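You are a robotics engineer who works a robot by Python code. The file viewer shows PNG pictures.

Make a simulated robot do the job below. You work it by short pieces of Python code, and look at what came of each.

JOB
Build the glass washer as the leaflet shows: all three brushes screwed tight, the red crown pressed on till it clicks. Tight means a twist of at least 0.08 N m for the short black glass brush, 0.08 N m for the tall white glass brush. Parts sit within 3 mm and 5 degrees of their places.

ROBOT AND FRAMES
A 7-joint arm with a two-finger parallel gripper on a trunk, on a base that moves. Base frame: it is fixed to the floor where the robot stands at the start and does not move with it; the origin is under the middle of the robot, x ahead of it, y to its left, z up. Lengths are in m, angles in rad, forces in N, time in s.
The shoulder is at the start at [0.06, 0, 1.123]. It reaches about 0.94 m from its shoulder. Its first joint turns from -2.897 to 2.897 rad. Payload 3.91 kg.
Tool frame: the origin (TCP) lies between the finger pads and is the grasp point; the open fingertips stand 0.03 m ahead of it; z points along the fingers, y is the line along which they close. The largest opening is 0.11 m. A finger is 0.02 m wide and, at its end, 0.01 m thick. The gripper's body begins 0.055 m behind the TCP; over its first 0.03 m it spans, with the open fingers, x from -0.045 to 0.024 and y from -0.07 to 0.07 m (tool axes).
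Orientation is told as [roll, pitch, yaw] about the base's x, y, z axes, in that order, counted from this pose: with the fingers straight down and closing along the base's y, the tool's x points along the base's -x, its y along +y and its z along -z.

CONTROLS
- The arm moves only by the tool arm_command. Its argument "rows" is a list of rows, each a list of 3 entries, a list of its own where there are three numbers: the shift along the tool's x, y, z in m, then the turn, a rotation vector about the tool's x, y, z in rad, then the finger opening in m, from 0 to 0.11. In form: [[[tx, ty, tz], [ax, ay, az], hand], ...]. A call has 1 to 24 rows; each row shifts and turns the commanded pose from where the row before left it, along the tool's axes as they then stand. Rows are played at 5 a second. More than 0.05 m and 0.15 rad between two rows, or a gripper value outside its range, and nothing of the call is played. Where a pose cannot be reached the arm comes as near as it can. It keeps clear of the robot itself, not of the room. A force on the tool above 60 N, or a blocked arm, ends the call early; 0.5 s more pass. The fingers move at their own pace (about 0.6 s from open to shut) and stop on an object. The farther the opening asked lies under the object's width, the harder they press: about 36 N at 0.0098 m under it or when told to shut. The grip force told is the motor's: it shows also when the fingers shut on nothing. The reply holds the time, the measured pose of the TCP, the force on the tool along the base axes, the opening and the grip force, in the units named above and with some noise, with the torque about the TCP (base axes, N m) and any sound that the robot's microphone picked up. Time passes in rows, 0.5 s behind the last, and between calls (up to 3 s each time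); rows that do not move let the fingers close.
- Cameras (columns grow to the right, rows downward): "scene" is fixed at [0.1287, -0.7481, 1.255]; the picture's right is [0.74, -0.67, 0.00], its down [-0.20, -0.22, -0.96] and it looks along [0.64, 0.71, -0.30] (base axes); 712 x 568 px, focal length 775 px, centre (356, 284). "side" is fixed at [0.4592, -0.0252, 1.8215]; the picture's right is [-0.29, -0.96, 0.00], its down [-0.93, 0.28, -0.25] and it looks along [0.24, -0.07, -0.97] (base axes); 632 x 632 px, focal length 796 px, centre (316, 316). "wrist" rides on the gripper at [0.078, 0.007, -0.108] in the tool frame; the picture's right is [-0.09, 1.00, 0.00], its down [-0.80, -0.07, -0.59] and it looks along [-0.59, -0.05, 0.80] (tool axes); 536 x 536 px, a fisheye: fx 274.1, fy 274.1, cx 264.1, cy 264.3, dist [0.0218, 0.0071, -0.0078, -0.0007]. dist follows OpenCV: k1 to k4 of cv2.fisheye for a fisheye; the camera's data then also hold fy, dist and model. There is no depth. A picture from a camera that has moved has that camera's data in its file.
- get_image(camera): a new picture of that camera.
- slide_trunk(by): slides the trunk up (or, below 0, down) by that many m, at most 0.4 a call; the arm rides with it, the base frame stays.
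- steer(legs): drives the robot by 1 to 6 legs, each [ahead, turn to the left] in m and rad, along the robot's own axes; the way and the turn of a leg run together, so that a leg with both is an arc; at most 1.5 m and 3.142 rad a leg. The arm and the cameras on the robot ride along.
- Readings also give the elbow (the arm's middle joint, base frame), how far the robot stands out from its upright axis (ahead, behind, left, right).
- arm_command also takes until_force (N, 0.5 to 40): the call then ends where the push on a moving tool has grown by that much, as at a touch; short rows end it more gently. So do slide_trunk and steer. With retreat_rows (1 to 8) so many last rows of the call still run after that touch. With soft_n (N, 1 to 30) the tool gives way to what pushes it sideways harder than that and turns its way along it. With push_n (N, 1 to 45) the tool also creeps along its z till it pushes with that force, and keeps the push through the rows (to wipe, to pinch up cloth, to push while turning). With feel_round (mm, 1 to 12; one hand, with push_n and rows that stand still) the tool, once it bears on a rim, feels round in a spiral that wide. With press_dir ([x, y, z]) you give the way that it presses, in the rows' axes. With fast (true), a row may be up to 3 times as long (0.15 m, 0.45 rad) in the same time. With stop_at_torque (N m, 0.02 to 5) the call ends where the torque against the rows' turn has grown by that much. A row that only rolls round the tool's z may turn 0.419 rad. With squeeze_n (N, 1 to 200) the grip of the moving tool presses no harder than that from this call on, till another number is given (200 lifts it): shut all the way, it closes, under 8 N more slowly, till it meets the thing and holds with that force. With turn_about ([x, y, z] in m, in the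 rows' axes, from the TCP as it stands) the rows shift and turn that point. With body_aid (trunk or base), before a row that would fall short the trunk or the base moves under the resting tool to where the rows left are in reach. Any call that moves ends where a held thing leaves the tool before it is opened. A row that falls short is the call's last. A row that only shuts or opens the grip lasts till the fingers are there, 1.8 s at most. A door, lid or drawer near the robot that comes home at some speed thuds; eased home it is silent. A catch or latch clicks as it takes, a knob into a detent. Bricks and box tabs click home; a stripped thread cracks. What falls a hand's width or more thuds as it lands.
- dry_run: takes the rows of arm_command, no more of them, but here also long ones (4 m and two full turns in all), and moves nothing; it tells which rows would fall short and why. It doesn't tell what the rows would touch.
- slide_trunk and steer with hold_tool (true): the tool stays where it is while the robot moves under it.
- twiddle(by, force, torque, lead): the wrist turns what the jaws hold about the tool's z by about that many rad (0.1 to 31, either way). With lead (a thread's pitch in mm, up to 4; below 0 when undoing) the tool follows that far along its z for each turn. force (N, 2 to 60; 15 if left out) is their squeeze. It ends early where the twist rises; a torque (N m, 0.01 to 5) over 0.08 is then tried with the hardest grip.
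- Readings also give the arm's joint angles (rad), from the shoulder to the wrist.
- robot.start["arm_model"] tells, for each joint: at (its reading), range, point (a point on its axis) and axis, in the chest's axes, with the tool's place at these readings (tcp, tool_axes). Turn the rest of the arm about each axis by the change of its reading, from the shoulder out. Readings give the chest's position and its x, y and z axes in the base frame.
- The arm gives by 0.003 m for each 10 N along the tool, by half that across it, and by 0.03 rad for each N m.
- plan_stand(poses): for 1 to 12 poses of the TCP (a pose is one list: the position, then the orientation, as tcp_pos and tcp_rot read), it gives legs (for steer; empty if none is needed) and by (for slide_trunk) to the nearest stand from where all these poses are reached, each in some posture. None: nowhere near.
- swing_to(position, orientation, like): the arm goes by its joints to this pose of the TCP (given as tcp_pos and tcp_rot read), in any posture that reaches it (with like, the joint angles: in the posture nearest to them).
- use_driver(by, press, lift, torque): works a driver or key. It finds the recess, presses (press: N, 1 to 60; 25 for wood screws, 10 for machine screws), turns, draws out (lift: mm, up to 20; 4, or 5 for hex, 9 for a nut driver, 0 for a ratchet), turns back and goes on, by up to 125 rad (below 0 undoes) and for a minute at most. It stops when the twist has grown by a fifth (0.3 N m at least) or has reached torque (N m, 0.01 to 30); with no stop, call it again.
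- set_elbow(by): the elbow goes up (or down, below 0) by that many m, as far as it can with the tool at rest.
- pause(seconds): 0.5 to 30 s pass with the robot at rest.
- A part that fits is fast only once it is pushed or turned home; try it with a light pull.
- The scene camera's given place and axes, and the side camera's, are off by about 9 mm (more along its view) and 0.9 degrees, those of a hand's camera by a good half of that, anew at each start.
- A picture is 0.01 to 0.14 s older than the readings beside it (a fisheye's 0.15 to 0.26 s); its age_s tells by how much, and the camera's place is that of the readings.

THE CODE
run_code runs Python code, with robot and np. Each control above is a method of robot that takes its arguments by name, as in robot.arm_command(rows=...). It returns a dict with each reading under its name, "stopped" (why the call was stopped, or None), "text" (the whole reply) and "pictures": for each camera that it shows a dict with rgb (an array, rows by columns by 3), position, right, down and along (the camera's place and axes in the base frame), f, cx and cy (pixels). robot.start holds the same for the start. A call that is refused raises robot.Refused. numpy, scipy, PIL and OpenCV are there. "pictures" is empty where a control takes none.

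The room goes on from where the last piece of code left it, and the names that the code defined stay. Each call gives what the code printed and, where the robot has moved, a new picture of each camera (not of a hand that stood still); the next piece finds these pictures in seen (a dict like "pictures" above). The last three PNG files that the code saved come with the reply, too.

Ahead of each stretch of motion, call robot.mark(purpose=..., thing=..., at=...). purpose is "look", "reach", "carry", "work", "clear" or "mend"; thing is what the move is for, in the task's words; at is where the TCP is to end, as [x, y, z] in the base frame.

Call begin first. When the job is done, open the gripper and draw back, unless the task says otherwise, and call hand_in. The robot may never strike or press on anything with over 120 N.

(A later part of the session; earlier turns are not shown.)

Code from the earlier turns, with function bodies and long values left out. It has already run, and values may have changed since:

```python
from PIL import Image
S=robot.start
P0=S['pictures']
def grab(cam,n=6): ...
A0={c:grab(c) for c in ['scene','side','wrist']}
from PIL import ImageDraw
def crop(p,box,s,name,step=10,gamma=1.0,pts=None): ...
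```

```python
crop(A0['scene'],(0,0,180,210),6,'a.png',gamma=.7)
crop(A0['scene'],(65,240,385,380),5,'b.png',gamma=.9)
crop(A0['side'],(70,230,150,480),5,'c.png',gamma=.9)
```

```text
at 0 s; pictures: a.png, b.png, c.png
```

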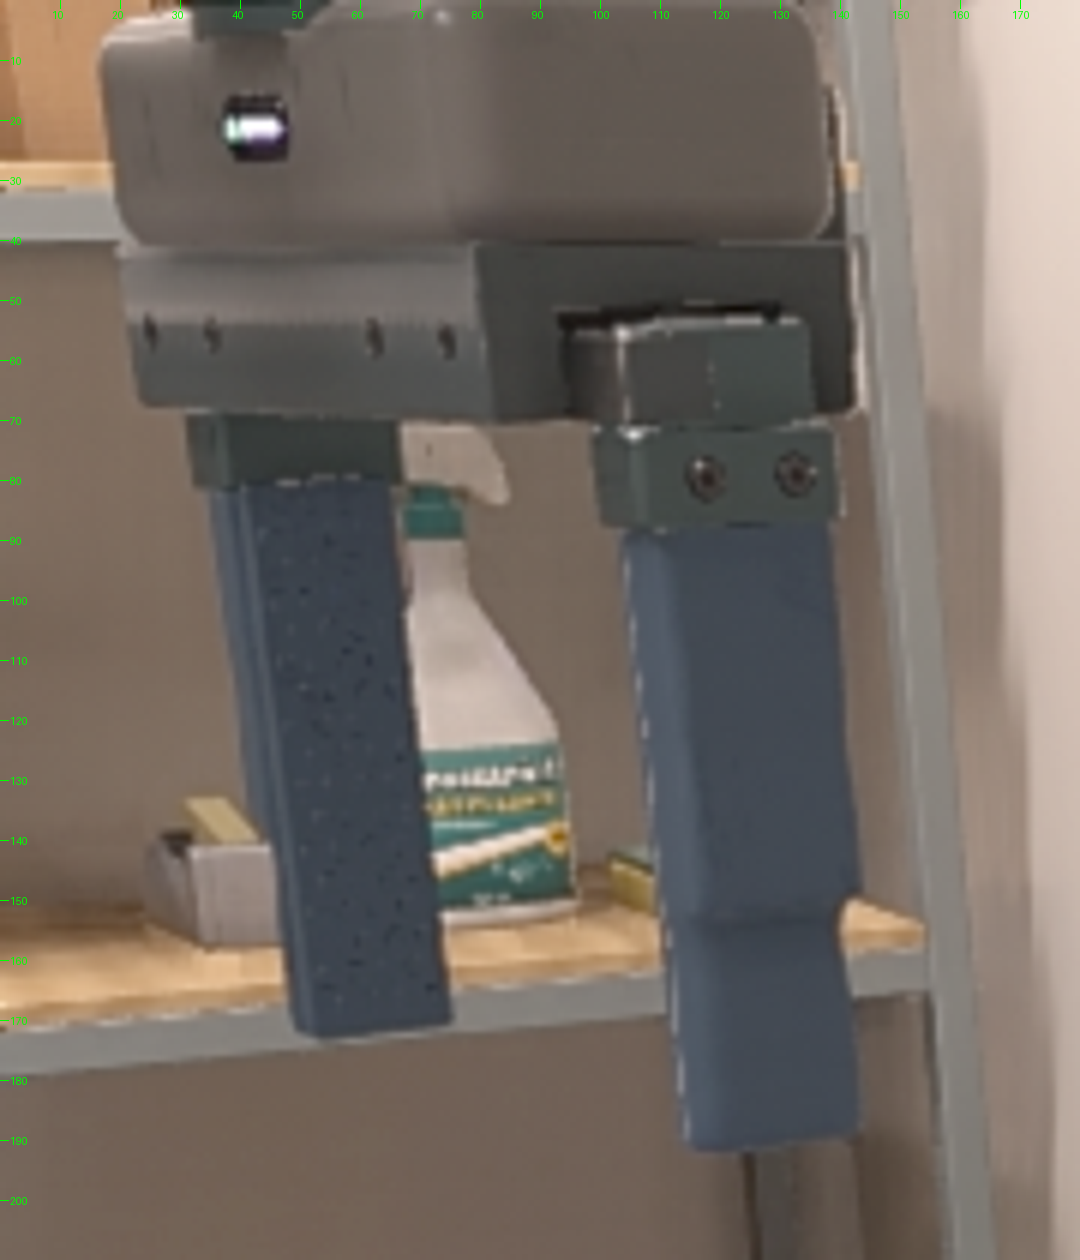

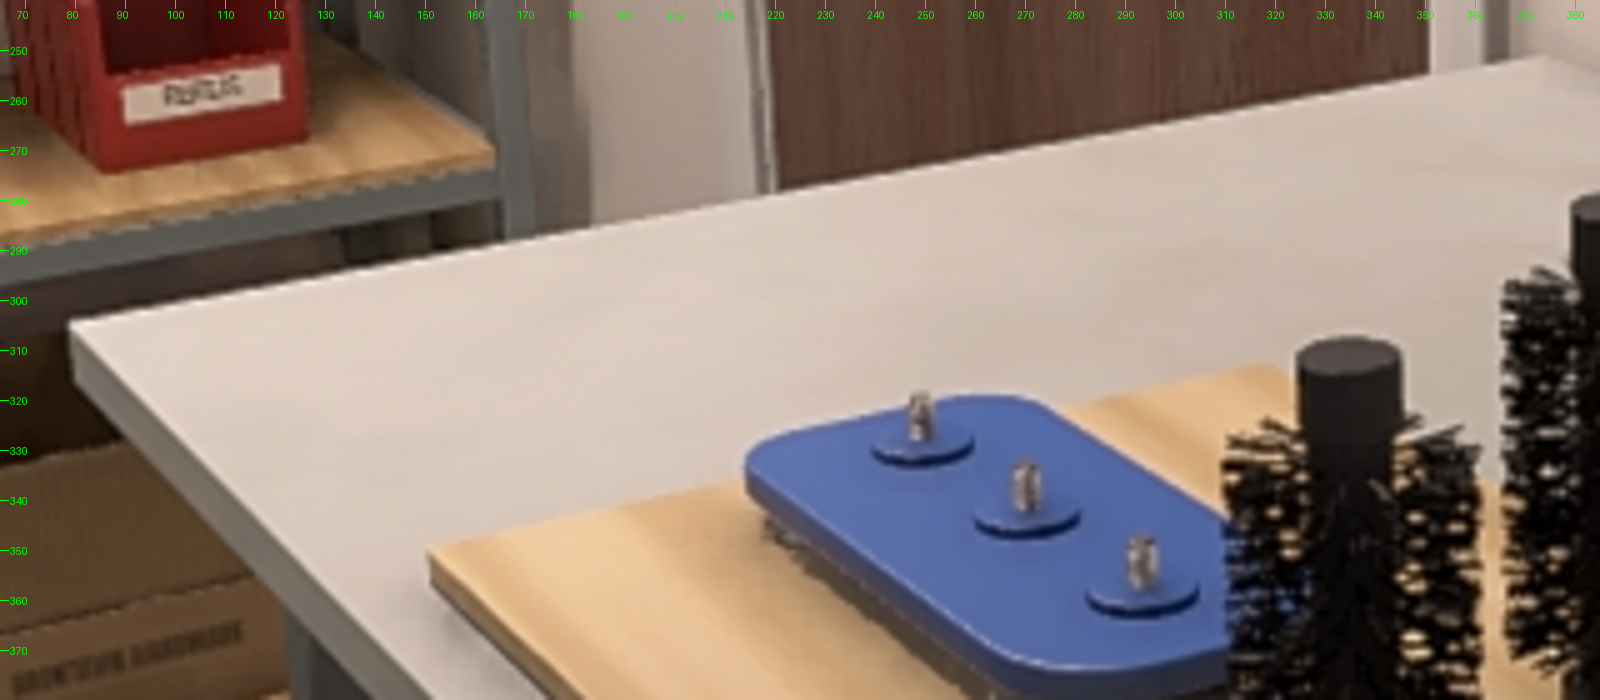

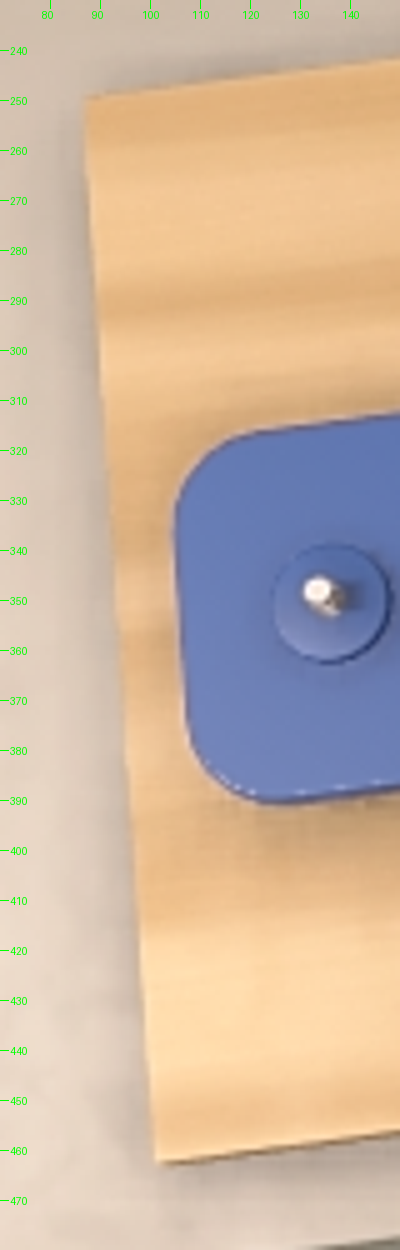

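```python
from scipy.spatial.transform import Rotation as Ro
from scipy.optimize import least_squares
np.set_printoptions(precision=4,suppress=True,linewidth=160)
R0=np.diag([-1.,1,-1])
def Rt(rpy): return Ro.from_euler('xyz',rpy).as_matrix()@R0
def camR(p):
    M=np.stack([p['right'],p['down'],p['along']],1); U,_,V=np.linalg.svd(M); return U@V
pose0=(np.array(S['tcp_pos']),Rt(S['tcp_rot']))
pw=A0['wrist']
Rn=Rt([0,0,0]); pn=np.array([0.3771,-0.1653,1.123+.0565])
Wp=pose0[1].T@(pw['position']-pose0[0]); WR=pose0[1].T@camR(pw)
print(Wp,WR, P0['wrist']['position'],pw['position'])
Wp=pose0[1].T@(P0['wrist']['position']-pose0[0]); WR=pose0[1].T@camR(P0['wrist'])
print(Wp,WR)
CAM={'scene':(P0['scene']['position'],camR(P0['scene'])),'side':(P0['side']['position'],camR(P0['side'])),'wrist':(Wp,WR)}
def campose(c,V,pose=None):
    p,R=CAM[c]; d=V['c_'+c]
    p=p+R@d[:3]; R=R@Ro.from_rotvec(d[3:]).as_matrix()
    if c=='wrist': p=pose[0]+pose[1]@p; R=pose[1]@R
    return p,R
def proj(c,X,V,pose=None):
    p,R=campose(c,V,pose); q=(np.asarray(X)-p)@R; I=P0[c]
    if c=='wrist':
        r=np.hypot(q[...,0],q[...,1]); th=np.arctan2(r,q[...,2]); k=I['dist']
        td=th*(1+k[0]*th**2+k[1]*th**4+k[2]*th**6+k[3]*th**8)
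        return np.stack([I['cx']+.5+I['f']*td*q[...,0]/r,I['cy']+.5+I['f']*td*q[...,1]/r],-1)
    return np.stack([I['cx']+I['f']*q[...,0]/q[...,2],I['cy']+I['f']*q[...,1]/q[...,2]],-1)
V={'c_scene':np.zeros(6),'c_side':np.zeros(6),'c_wrist':np.zeros(6),
 'zb':np.array([.85]),'S2':np.array([.7,.07]),'Sd':np.array([0.01,.065]),'hS':np.array([.035,.02]),
 'K1':np.array([.65,-.17]),'K2':np.array([.77,-.12]),'W':np.array([.76,-.23]),'C':np.array([.6,-.25]),
 'h':np.array([.14,.17,.18,.02]),'bd':np.array([.53,-.27,.8,-.3,.6,.2,.87,.17])}
def PT(n,V):
    zb=V['zb'][0]
    if n[0]=='S' : return np.r_[V['S2']+V['Sd']*(2-int(n[1])),zb+V['hS'][0]]
    if n[0]=='B' : return np.r_[V['S2']+V['Sd']*(2-int(n[1])),zb+V['hS'][1]]
    if n in('K1t','K2t'): return np.r_[V[n[:2]],zb+V['h'][0]]
    if n in('K1b','K2b','Wb','Cb'): return np.r_[V[n[:-1]],zb]
    if n=='Ws': return np.r_[V['W'],zb+V['h'][1]]
    if n=='Wp': return np.r_[V['W'],zb+V['h'][2]]
    if n=='Ct': return np.r_[V['C'],zb+V['h'][3]]
    if n[0]=='c': i=['nr','fr','nl','fl'].index(n[1:]); return np.r_[V['bd'][2*i:2*i+2],zb]
OBS=[]
def add(c,d,pose=None,s=.4):
    for n,uv in d.items(): OBS.append((c,n,np.array(uv,float),pose,s))
add('side',dict(S1=(133.4,348.1),S2=(187.1,341.0),S3=(240.3,334.0),B1=(136.1,350.4),B2=(188.7,343.4),B3=(241.3,336.7),K2t=(319.7,237.7),K1t=(382.5,324.7),Ws=(419.3,212.3),Wp=(420.5,208.3),Ct=(446.2,365.8),cfr=(445.2,204.3),cnr=(483.2,411),cfl=(87,249.6),cnl=(101.2,462.2)))
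add('scene',dict(S1=(248.9,318.9),S2=(270.2,332.7),S3=(293.2,347.5),B1=(249.6,328.3),B2=(270.4,342.3),B3=(293.5,357.7),K1t=(334.8,311.2),K2t=(388.4,281.2),Ws=(448,270.8),Wp=(448.2,261),K1b=(337,430.2),K2b=(388,388.7),Wb=(443.7,423.2),Cb=(351.8,472.3),Ct=(351.8,455.8),cnr=(321.8,510),cfr=(534.5,430),cnl=(150.6,350.2),cfl=(319,312.6)))
add('scene',{(.01,.055,.03):(53.3,173),(-.01,.055,.03):(75.5,170.3),(.01,-.065,.03):(117.5,191.8),(-.01,-.065,.03):(143.3,189.2)},pose0,1.5)
add('wrist',dict(cnr=(222.5,218.5),cnl=(443.5,238),S3=(357.2,290.8),Ct=(242,252)),pose0,.8)
add('wrist',{(.01,.055,.03):(362,214.7),(-.01,.055,.03):(359.5,241.7)},pose0,1.5)
EXTRA=[]
def X_of(n,V,pose):
    if callable(n): return n(V)
    return pose[0]+pose[1]@np.array(n) if isinstance(n,tuple) else PT(n,V)
def solve(verbose=True):
    global V,COV
    keys=list(V); sz=[len(V[k]) for k in keys]; ix=np.r_[0,np.cumsum(sz)]
    un=lambda x:{k:x[ix[i]:ix[i+1]] for i,k in enumerate(keys)}
    def f(x):
        v=un(x); r=[]
        for c,n,uv,pose,s in OBS: r+=list((proj(c,X_of(n,v,pose),v,pose)-uv)/s)
        for c,k in(('scene',1),('side',1),('wrist',.55)): r+=list(v['c_'+c]/(k*np.array([.005,.005,.008,.009,.009,.009])))
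        for e in EXTRA: r+=list(np.atleast_1d(e(v)))
        return np.array(r)
    o=least_squares(f,np.concatenate([V[k] for k in keys]),x_scale=.01,loss='soft_l1',f_scale=2)
    V=un(o.x); sd=un(np.sqrt(np.diag(np.linalg.pinv(o.jac.T@o.jac))))
    for k in keys: print(k,V[k],'+-',sd[k])
    if verbose:
        for c,n,uv,pose,s in OBS:
            e=proj(c,X_of(n,V,pose),V,pose)-uv
            if np.abs(e).max()>1.5*s: print(c,n,e)
    print(o.cost)
solve()
crop(A0['wrist'],(130,205,230,295),10,'a.png',gamma=.7)
crop(A0['side'],(410,490,632,632),6,'b.png',gamma=.7)
```

```text
[ 0.0783  0.0064 -0.1064] [[-0.0892 -0.8003 -0.593 ]
 [ 0.996  -0.0725 -0.052 ]
 [-0.0014 -0.5953  0.8035]] [ 0.2992 -0.1587  1.2861] [ 0.2992 -0.1587  1.2861]
[ 0.0783  0.0064 -0.1064] [[-0.0892 -0.8003 -0.593 ]
 [ 0.996  -0.0725 -0.052 ]
 [-0.0014 -0.5953  0.8035]]
c_scene [-0.0001  0.004   0.0006 -0.0048 -0.0054  0.0087] +- [0.0026 0.0012 0.0049 0.0015 0.0037 0.0018]
c_side [ 0.0009 -0.0008 -0.0021 -0.0042 -0.0017 -0.0018] +- [0.0035 0.0029 0.005  0.0028 0.0032 0.0039]
c_wrist [-0.002  -0.0007 -0.0032 -0.0042 -0.0008 -0.0019] +- [0.0012 0.001  0.0026 0.0032 0.0042 0.0038]
zb [0.8337] +- [0.0028]
S2 [0.702  0.0677] +- [0.0033 0.0031]
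Sd [0.0101 0.0648] +- [0.0004 0.0006]
hS [0.0373 0.023 ] +- [0.0006 0.0005]
K1 [ 0.6323 -0.1524] +- [0.0025 0.0022]
K2 [ 0.7486 -0.1151] +- [0.0033 0.0024]
W [ 0.7323 -0.2228] +- [0.0031 0.0023]
C [ 0.5852 -0.2302] +- [0.0022 0.0022]
h [0.1416 0.1809 0.1919 0.019 ] +- [0.0012 0.0015 0.0016 0.0006]
bd [ 0.5206 -0.2601  0.7939 -0.303   0.5941  0.2095  0.8679  0.1664] +- [0.0018 0.0022 0.0036 0.0027 0.003  0.0039 0.0048 0.0038]
7.552396643718946
at 0 s; pictures: a.png, b.png
```

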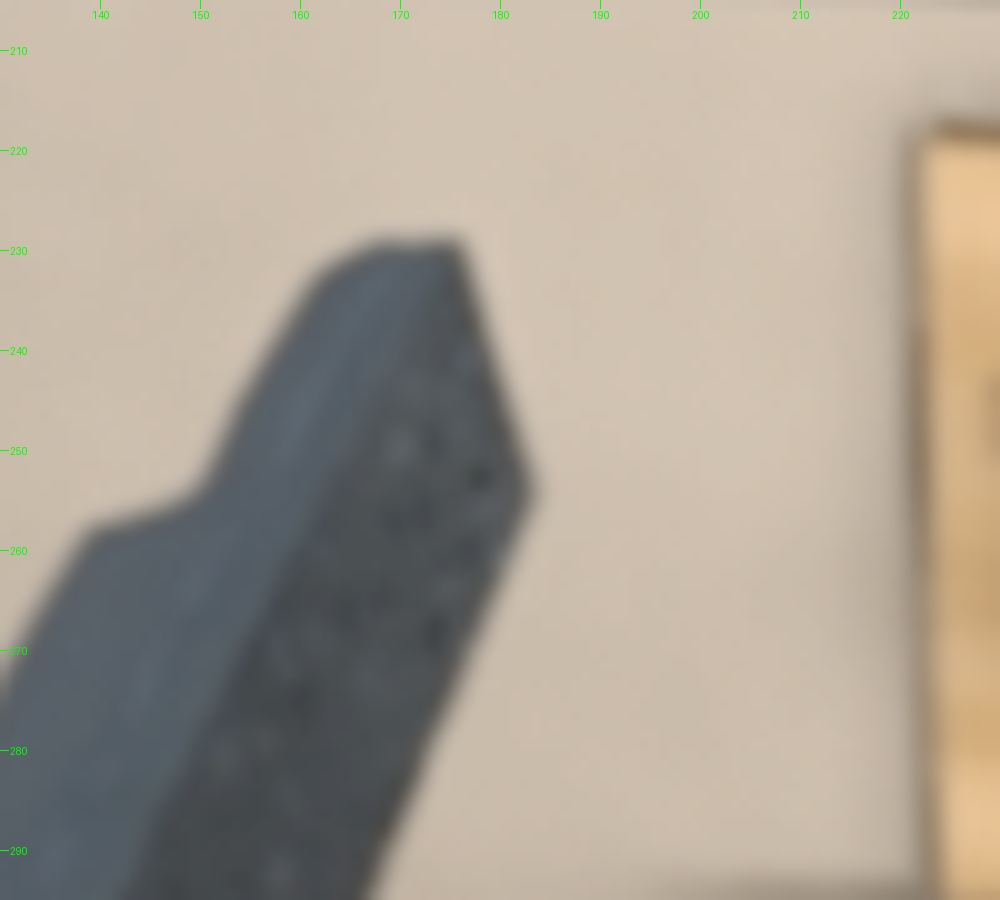

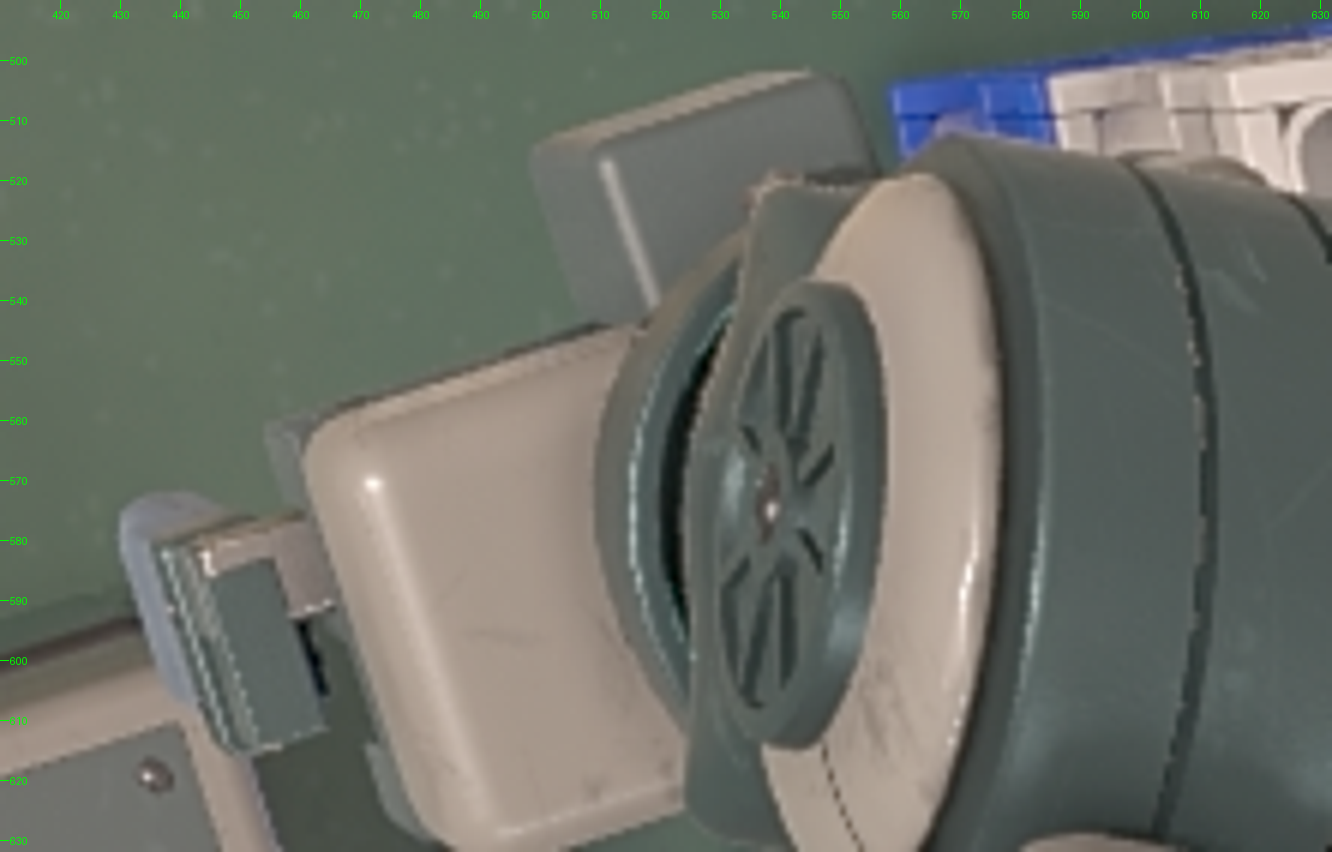

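```python
add('wrist',{(.01,-.055,.03):(176,228.8),(-.01,-.055,.03):(183.8,254.3)},pose0,1.5)
solve()
AM=S['arm_model']
def fk(q,chest=np.array([0,0,1.123])):
    R=np.eye(3);t=np.zeros(3)
    for i in range(7):
        a=np.array(AM['axis'][i]);a/=np.linalg.norm(a);p=np.array(AM['point'][i])
        Ri=Ro.from_rotvec(a*(q[i]-AM['at'][i])).as_matrix(); t=t+R@(p-Ri@p); R=R@Ri
    return chest+R@np.array(AM['tcp'])+t, R@np.array(AM['tool_axes']).T
def ik(p,R,q0,chest=np.array([0,0,1.123])):
    rg=np.array(AM['range'])
    def f(q):
        a,B=fk(q,chest); return np.r_[(a-p)*100,Ro.from_matrix(B@R.T).as_rotvec()*30,(q-q0)*.02]
    o=least_squares(f,q0,bounds=(rg[:,0],rg[:,1])); return o.x,np.abs(o.fun[:6]).max()
T=[[.732,-.223,1.027],[.732,-.223,1.09],[.702,.068,1.09],[.749,-.115,.99],[.712,.132,1.01],[.712,.132,1.12],[.585,-.23,.867],[.702,.068,1.12],[.63,-.15,.99]]
for dx in(0,.1):
  for t in T: print(dx,t,*ik(np.array(t),R0,np.array(AM['at']),np.array([dx,0,1.123])))
print(robot.plan_stand(poses=[t+[0,0,0] for t in T])['text'])
```

```text
c_scene [ 0.      0.004   0.0002 -0.0047 -0.0054  0.0088] +- [0.0025 0.0012 0.0047 0.0015 0.0037 0.0018]
c_side [ 0.0011 -0.0008 -0.0024 -0.0042 -0.0016 -0.0017] +- [0.0034 0.0029 0.0049 0.0028 0.0031 0.0038]
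c_wrist [-0.0021 -0.0007 -0.0038 -0.0042 -0.0012 -0.0017] +- [0.0009 0.0008 0.0013 0.0031 0.004  0.0035]
zb [0.8338] +- [0.0028]
S2 [0.702  0.0675] +- [0.0033 0.0028]
Sd [0.0101 0.0648] +- [0.0004 0.0006]
hS [0.0373 0.023 ] +- [0.0006 0.0005]
K1 [ 0.6323 -0.1527] +- [0.0024 0.0018]
K2 [ 0.7486 -0.1154] +- [0.0033 0.0021]
W [ 0.7322 -0.2231] +- [0.003  0.0019]
C [ 0.5851 -0.2305] +- [0.0021 0.0017]
h [0.1416 0.1809 0.1919 0.019 ] +- [0.0012 0.0015 0.0016 0.0006]
bd [ 0.5205 -0.2604  0.7938 -0.3033  0.5941  0.2093  0.8679  0.1662] +- [0.0017 0.0017 0.0036 0.0023 0.0029 0.0038 0.0048 0.0036]
7.986014746139809
0 [0.732, -0.223, 1.027] [ 0.2994  1.1101 -0.068   0.644   0.0621  1.3888 -0.3409] 0.00010019834830732322
0 [0.732, -0.223, 1.09] [ 0.3053  1.1196 -0.0687  0.4451  0.062   1.5778 -0.3348] 0.00020470679136241898
0 [0.702, 0.068, 1.09] [-0.1347  0.8037 -0.0577  1.0604  0.0435  1.2786  0.0821] 3.7622281179316985e-05
0 [0.749, -0.115, 0.99] [ 0.14    1.0875 -0.0675  0.7961  0.063   1.2595 -0.1907] 6.994225681955513e-05
0 [0.712, 0.132, 1.01] [-0.2312  0.9379 -0.065   1.0372  0.0571  1.1681  0.1703] 3.875927461205464e-05
0 [0.712, 0.132, 1.12] [-0.2243  0.8652 -0.0584  0.8589  0.0452  1.4185  0.1796] 5.6266024039963725e-05
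0 [0.585, -0.23, 0.867] [ 0.3761  0.9235 -0.0542  1.5469  0.0696  0.6731 -0.4632] 1.0848260023621492e-05
0 [0.702, 0.068, 1.12] [-0.133   0.7878 -0.0564  1.0036  0.0411  1.3512  0.0843] 4.195340057577823e-05
0 [0.63, -0.15, 0.99] [ 0.2114  0.7523 -0.0707  1.4641  0.0605  0.9274 -0.2993] 1.6582516049190588e-05
0.1 [0.732, -0.223, 1.027] [ 0.3267  0.7667 -0.075   1.3185  0.0598  1.0586 -0.4101] 2.1651718262738484e-05
0.1 [0.732, -0.223, 1.09] [ 0.3252  0.7046 -0.0798  1.2437  0.0556  1.1955 -0.4064] 2.5005941595157566e-05
0.1 [0.702, 0.068, 1.09] [-0.1422  0.5234 -0.0242  1.559   0.014   1.0594  0.1144] 1.2128729554028439e-05
0.1 [0.749, -0.115, 0.99] [ 0.149   0.778  -0.0694  1.4138  0.0599  0.9519 -0.2333] 1.88071987206051e-05
0.1 [0.712, 0.132, 1.01] [-0.2702  0.6729 -0.0517  1.549   0.0406  0.9208  0.2052] 1.3729462386762178e-05
0.1 [0.712, 0.132, 1.12] [-0.2434  0.5499 -0.0128  1.4234  0.0073  1.1684  0.2297] 1.5253047447316703e-05
0.1 [0.585, -0.23, 0.867] [ 0.4664  0.7755 -0.0373  1.9027  0.0584  0.4644 -0.5453] 1.233721169668911e-05
0.1 [0.702, 0.068, 1.12] [-0.1356  0.4942 -0.015   1.5161  0.008   1.1314  0.119 ] 1.3360058326306046e-05
0.1 [0.63, -0.15, 0.99] [ 0.251   0.5473 -0.0741  1.8562  0.0572  0.7401 -0.3566] 6.971829979995903e-06
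legs: [[0.15, 0.0]]
by: 0.0
at 0 s; pictures: scene, wrist, side
```

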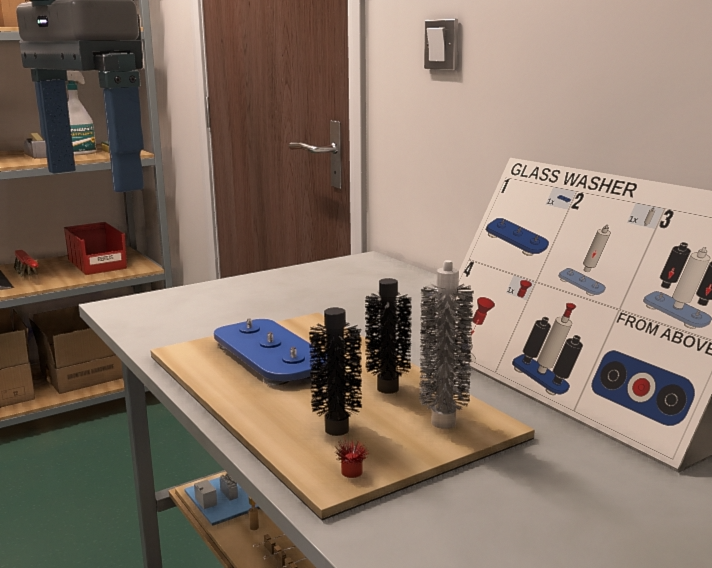

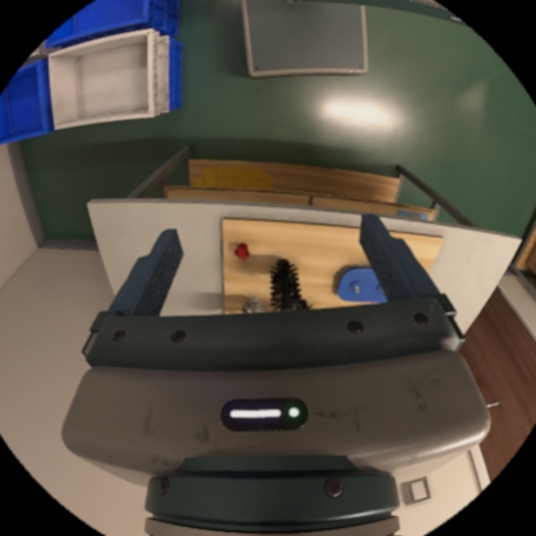

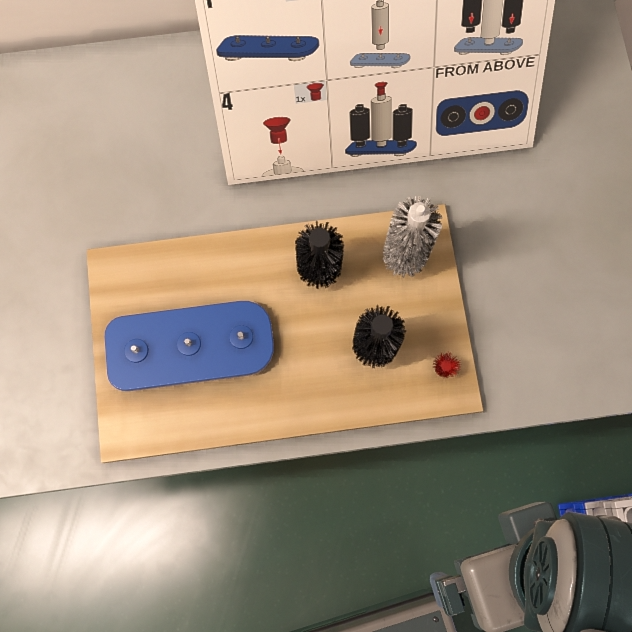

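```python
robot.mark(purpose="reach",thing="tall white glass brush",at=[.732,-.223,1.027])
r=robot.steer(legs=[[0.15,0.0]]); print(r['text'])
def grabs(n=5):
    out={};ps=[];rs=[];qs=[];ch=[]
    for cam in['scene','side','wrist']:
        ims=[]
        for i in range(n):
            r=robot.get_image(camera=cam); p=r['pictures'][cam]; ims.append(p['rgb'].astype(float))
            if 'tcp_pos' in r: ps.append(r['tcp_pos']); rs.append(r['tcp_rot'])
        p=dict(p); p['rgb']=np.clip(np.mean(ims,0)+.5,0,255).astype(np.uint8); out[cam]=p
    out['r']=r; out['ps']=np.array(ps); out['rs']=np.array(rs)
    return out
A1=grabs(); print(A1['r']['text'],A1['ps'],A1['rs'],A1['wrist']['position'])
```

```text
t: 1.6
tcp_pos: [0.5295, -0.1648, 1.1794]
tcp_rot: [-0.001, 0.002, 0.002]
contact_force: [0.9, 0.6, -0.3]
moment: [-0.01, 0.06, 0.01]
width: 0.1102
gripper_force: 0.0
joint angles: [0.349, -0.03, -0.129, 2.054, -0.003, 1.117, -0.476]
elbow: [0.2355, -0.0143, 1.5065]
trunk travel left (down, up): [-0.568, 0.042]
robot x, y, heading: [0.1532, 0.0003, 0.002]
stands out: [0.432, 0.25, 0.258, 0.258]
chest position: [0.1533, -0.0008, 1.122]
chest axes: [[1.0, 0.002, -0.0006], [-0.002, 1.0, 0.0], [0.0006, 0.0, 1.0]]
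taken [] [] [ 0.4515 -0.159   1.2866]
at 2 s; pictures: scene, wrist, side
```

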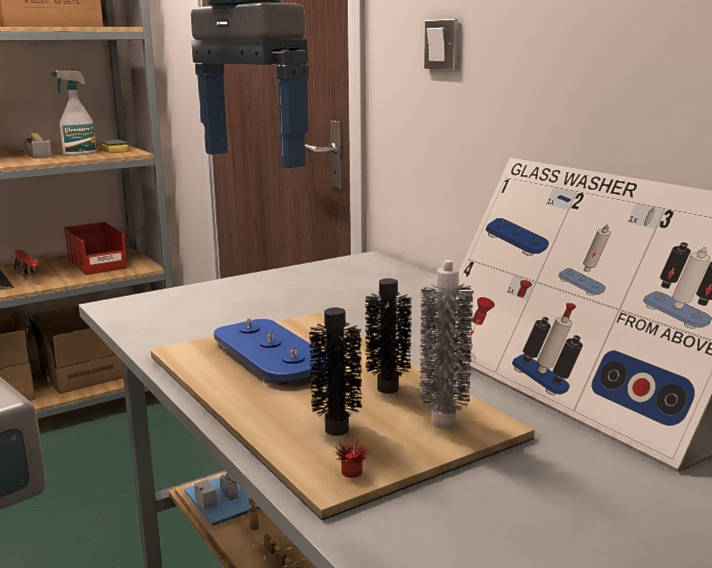

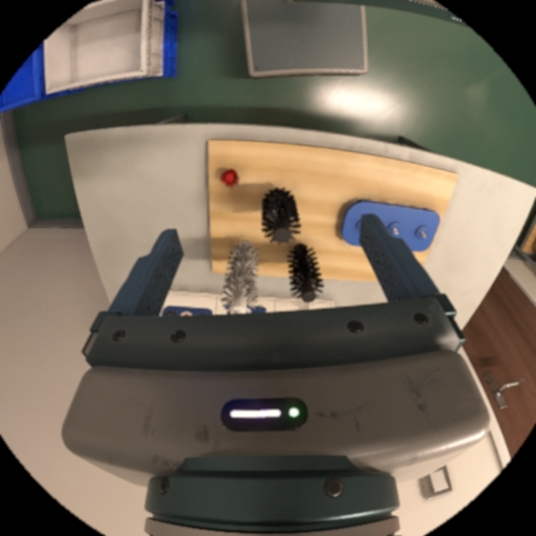

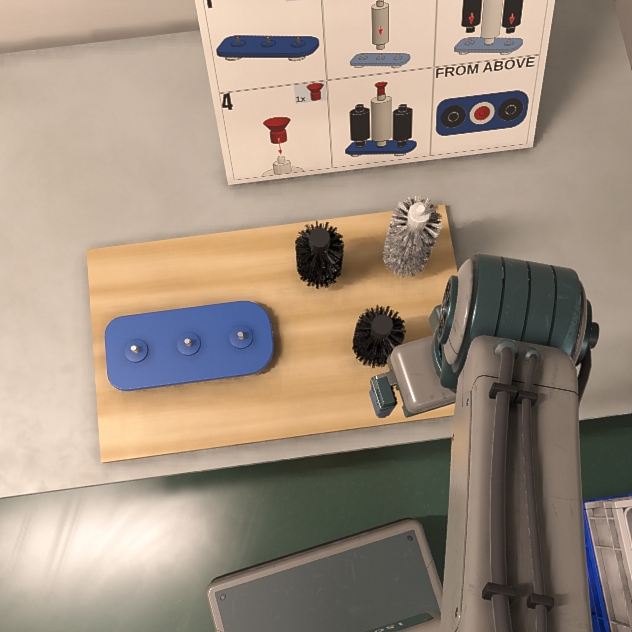

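```python
pose1=(np.array(r['tcp_pos']),Rt(r['tcp_rot']))
print(pose1[1].T@(A1['wrist']['position']-pose1[0]), pose1[1].T@camR(A1['wrist']), r['tcp_pos'], r['tcp_rot'])
crop(A1['wrist'],(195,130,345,315),8,'a.png',gamma=.7)
crop(A1['wrist'],(335,160,470,275),10,'b.png',gamma=.9)
crop(A1['scene'],(185,90,320,180),10,'c.png',gamma=.6)
```

```text
[ 0.0782  0.0058 -0.107 ] [[-0.089  -0.8007 -0.5924]
 [ 0.996  -0.0719 -0.0524]
 [-0.0006 -0.5947  0.8039]] [0.5295, -0.1648, 1.1794] [-0.001, 0.002, 0.002]
at 2 s; pictures: a.png, b.png, c.png
```

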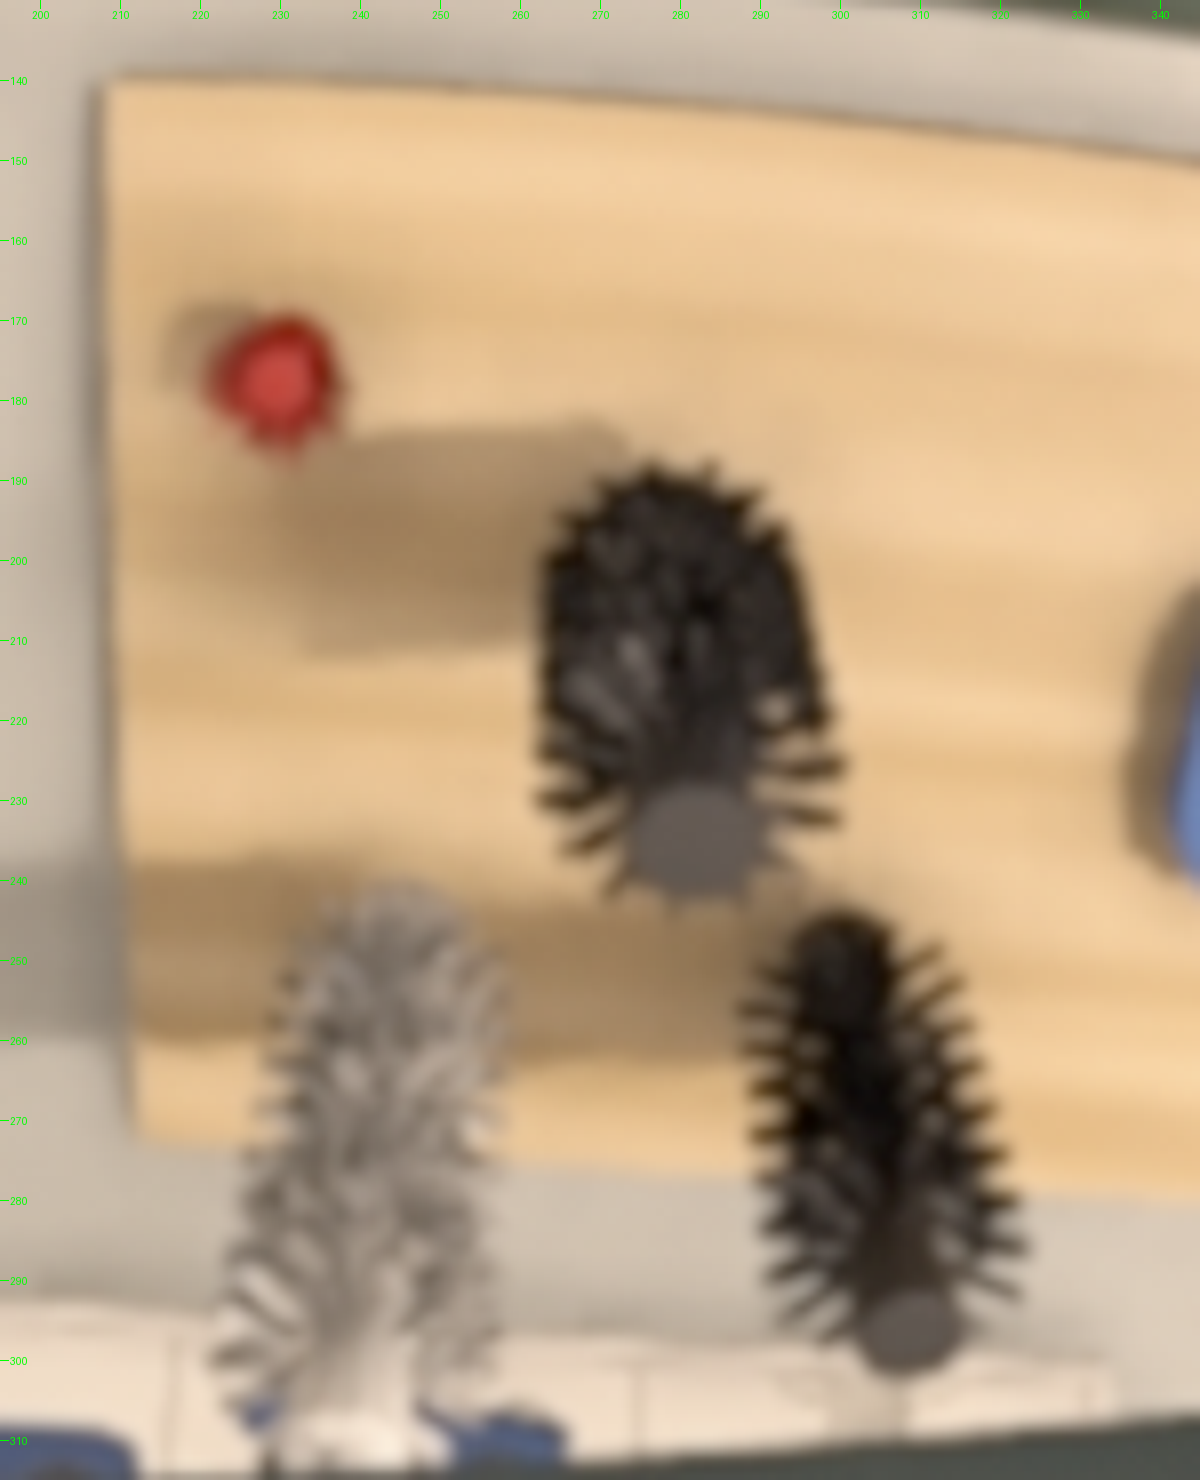

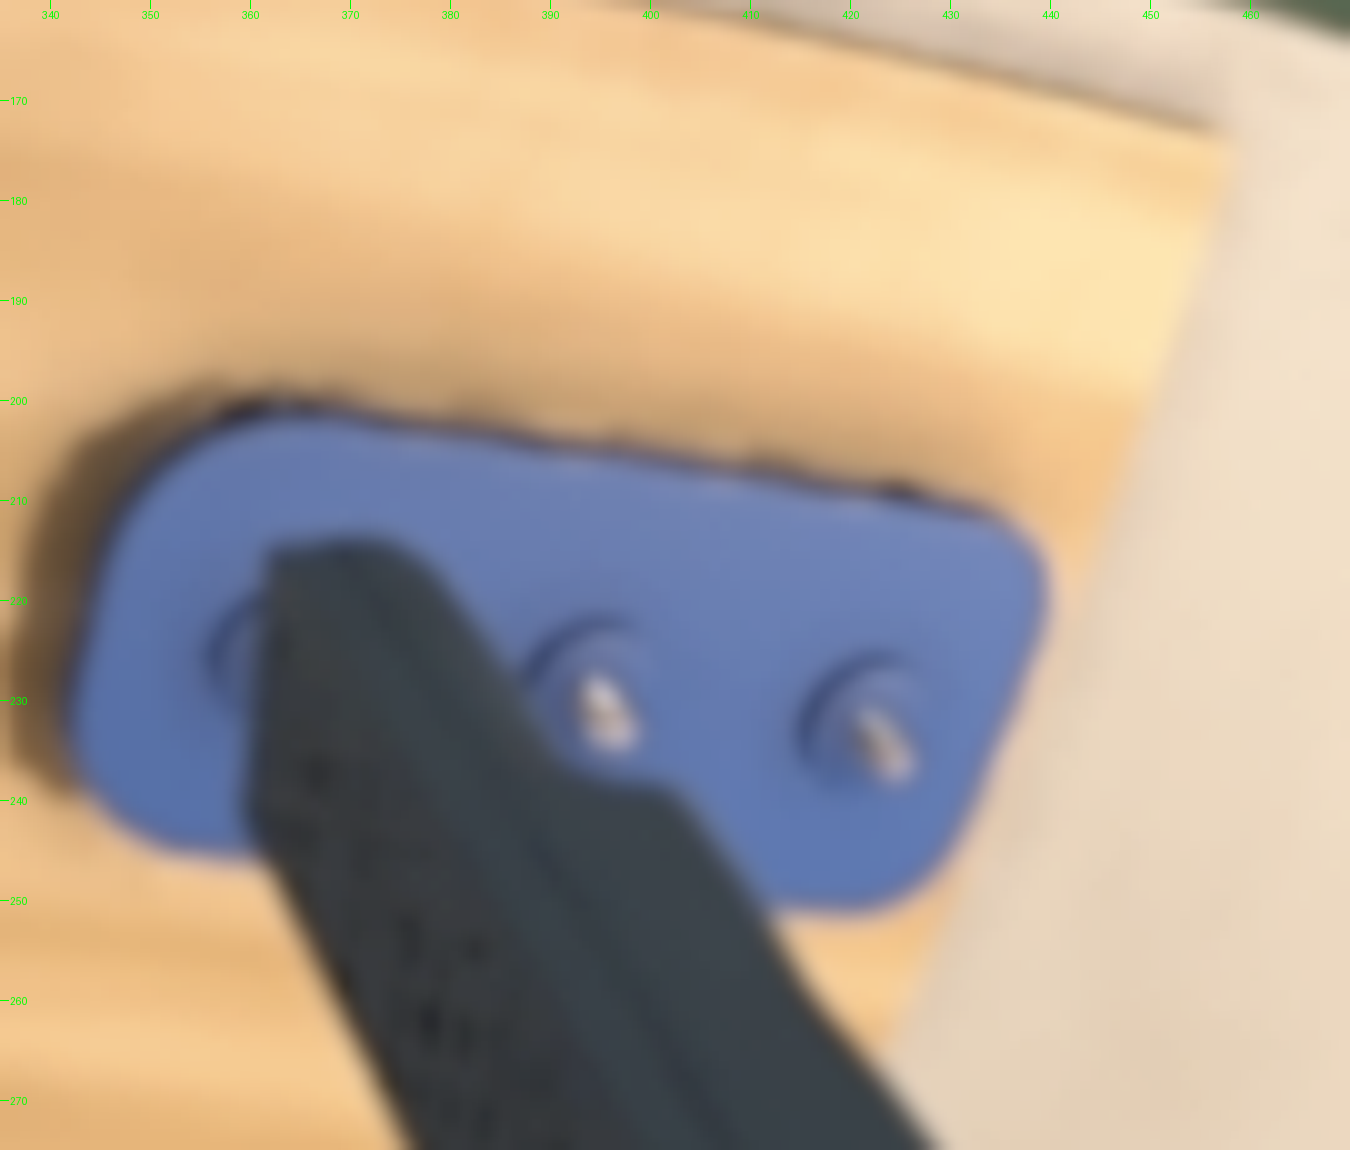

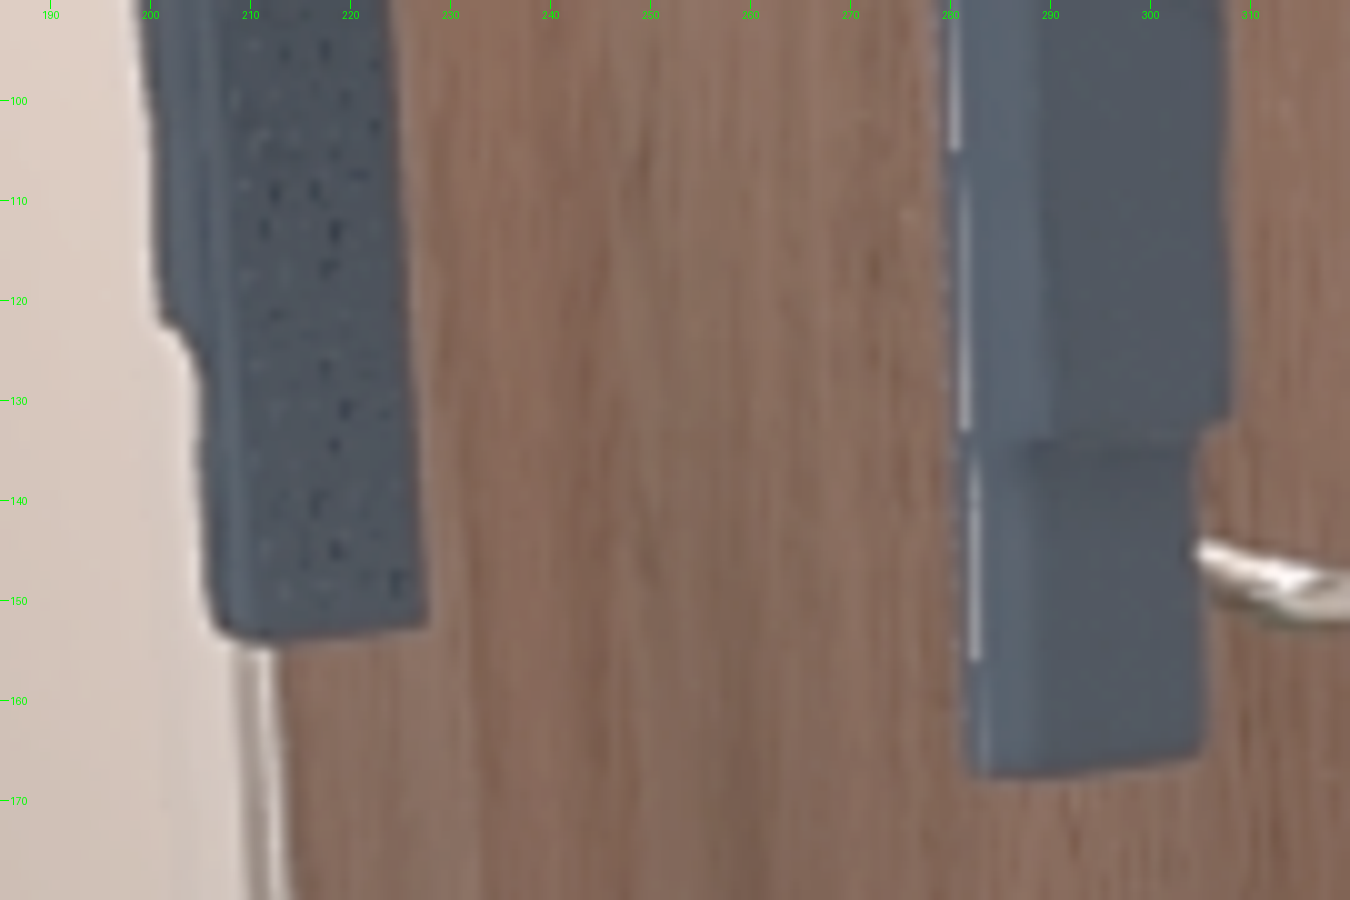

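```python
add('wrist',dict(cnr=(208,140),cfr=(211.7,272.7),Ct=(229.8,177.6),K1t=(282,235.4),K2t=(308.8,296.6),cnl=(459.3,173.8),S2=(396.4,233.1),S1=(424.3,236.4)),pose1,.5)
add('scene',{(.01,.055,.03):(210.6,154.8),(-.01,.055,.03):(228,152.8),(.01,-.055,.03):(281.5,167.6)},pose1,.8)
solve()
print(seen['wrist']['position'],A1['wrist']['position'],r['pictures'].keys())
```

```text
c_scene [-0.0013  0.0042 -0.0033 -0.0048 -0.0018  0.0093] +- [0.002  0.001  0.0027 0.0014 0.0026 0.0015]
c_side [ 0.0017 -0.0016 -0.0055 -0.0031 -0.0024  0.0016] +- [0.0028 0.0026 0.0029 0.0027 0.003  0.0028]
c_wrist [-0.0019 -0.0004 -0.0052 -0.0024 -0.0015 -0.0003] +- [0.0007 0.0007 0.0011 0.0024 0.0029 0.0026]
zb [0.8324] +- [0.0016]
S2 [0.7048 0.0678] +- [0.0015 0.0017]
Sd [0.0104 0.0651] +- [0.0003 0.0004]
hS [0.0374 0.0231] +- [0.0005 0.0005]
K1 [ 0.6338 -0.1534] +- [0.0011 0.001 ]
K2 [ 0.7507 -0.1163] +- [0.0015 0.0011]
W [ 0.734  -0.2244] +- [0.0014 0.001 ]
C [ 0.5864 -0.2311] +- [0.001 0.001]
h [0.1423 0.182  0.193  0.019 ] +- [0.0007 0.0009 0.001  0.0005]
bd [ 0.5214 -0.261   0.7961 -0.3051  0.5966  0.2109  0.872   0.1666] +- [0.0009 0.0011 0.0018 0.0012 0.0015 0.0022 0.0024 0.0023]
scene K2b [-0.061   0.6593]
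wrist cnl [-0.8308  0.2621]
16.781382361691602
[ 0.4515 -0.159   1.2866] [ 0.4515 -0.159   1.2866] dict_keys([])
at 2 s; pictures: none, as the robot has not moved
```

```python
LOG=[]
cur={'p':np.array(r['tcp_pos']),'R':Rt(r['tcp_rot']),'w':.11}
def upd(r,show=True):
    cur['p']=np.array(r['tcp_pos']); cur['R']=Rt(r['tcp_rot']); cur['r']=r; LOG.append(r)
    if show: print('\n'.join(l for l in r['text'].split('\n') if not l.startswith(('elbow','trunk t','robot x','stands','chest'))))
    return r
def path_rows(pts,yaw=None,w=None,vmax=.04,rnd=.03,nmin=3,R1=None):
    P=[cur['p']]+[np.array(p,float) for p in pts]; D=[P[0]]
    for i in range(1,len(P)-1):
        a,b,c=P[i-1],P[i],P[i+1]; la=np.linalg.norm(b-a); lc=np.linalg.norm(c-b)
        s=b+(a-b)/la*min(rnd,la*(.5 if i>1 else .9)); e=b+(c-b)/lc*min(rnd,lc*(.5 if i<len(P)-2 else .9))
        D+=[(1-t)**2*s+2*t*(1-t)*b+t*t*e for t in np.linspace(0,1,12)]
    D=np.array(D+[P[-1]]); L=np.r_[0,np.cumsum(np.linalg.norm(np.diff(D,axis=0),axis=1))]
    if R1 is None: R1=cur['R'] if yaw is None else Rt([0,0,yaw])
    rv=Ro.from_matrix(cur['R'].T@R1).as_rotvec()
    n=int(min(24,max(nmin,np.ceil(1.5*L[-1]/vmax),np.ceil(1.5*np.linalg.norm(rv)/.14))))
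    u=np.linspace(0,1,n+1); u=u*u*(3-2*u)
    Q=np.stack([np.interp(u*L[-1],L,D[:,k]) for k in range(3)],1)
    w0=cur['w']; w=w0 if w is None else w; rows=[]
    for i in range(n):
        R=cur['R']@Ro.from_rotvec(rv*u[i]).as_matrix()
        rows.append([(R.T@(Q[i+1]-Q[i])).tolist(),(rv*(u[i+1]-u[i])).tolist(),float(w if abs(w-w0)<.02 else w0+(w-w0)*min(1,(i+1)/min(n,5)))])
    cur['w']=w
    return rows
def go(pts,yaw=None,w=None,vmax=.04,rnd=.03,nmin=3,R1=None,**k):
    return upd(robot.arm_command(rows=path_rows(pts,yaw,w,vmax,rnd,nmin,R1),**k))
def pose(): return (cur['p'].copy(),cur['R'].copy())
robot.mark(purpose="reach",thing="tall white glass brush",at=[.734,-.2244,1.028])
go([[.734,-.2244,1.10],[.734,-.2244,1.068]],yaw=0,w=.045)
A2=grabs(); pose2=pose()
print(pose2[1].T@(A2['wrist']['position']-pose2[0]), pose2[1].T@camR(A2['wrist']))
def fpts(w,ps): return np.array([ps[0]+ps[1]@np.array([x,y*w/2,.03]) for x in(-.01,.01) for y in(-1,1)])
X=np.r_[fpts(.045,pose2),[PT(n,V) for n in['Ws','Wp','Wb','K1t','K2t','Ct']]]
crop(A2['wrist'],(200,180,340,320),9,'a.png',gamma=.9,pts=proj('wrist',X,V,pose2))
crop(A2['scene'],(400,190,500,300),11,'b.png',gamma=.8,pts=proj('scene',X,V))
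```

```text
t: 4.1
tcp_pos: [0.735, -0.2226, 1.0657]
tcp_rot: [0.002, 0.003, 0.002]
contact_force: [-1.3, 0.3, 0.0]
moment: [-0.01, -0.02, 0.0]
width: 0.0451
gripper_force: 0.0
joint angles: [0.34, 0.607, -0.098, 1.487, 0.065, 1.052, -0.452]
joints allow a turn about the tool's z of: [4.014, -3.316]
[ 0.0778  0.0049 -0.108 ] [[-0.0877 -0.801  -0.5922]
 [ 0.9961 -0.0701 -0.0526]
 [ 0.0006 -0.5945  0.8041]]
at 4 s; pictures: scene, wrist, side, a.png, b.png
```

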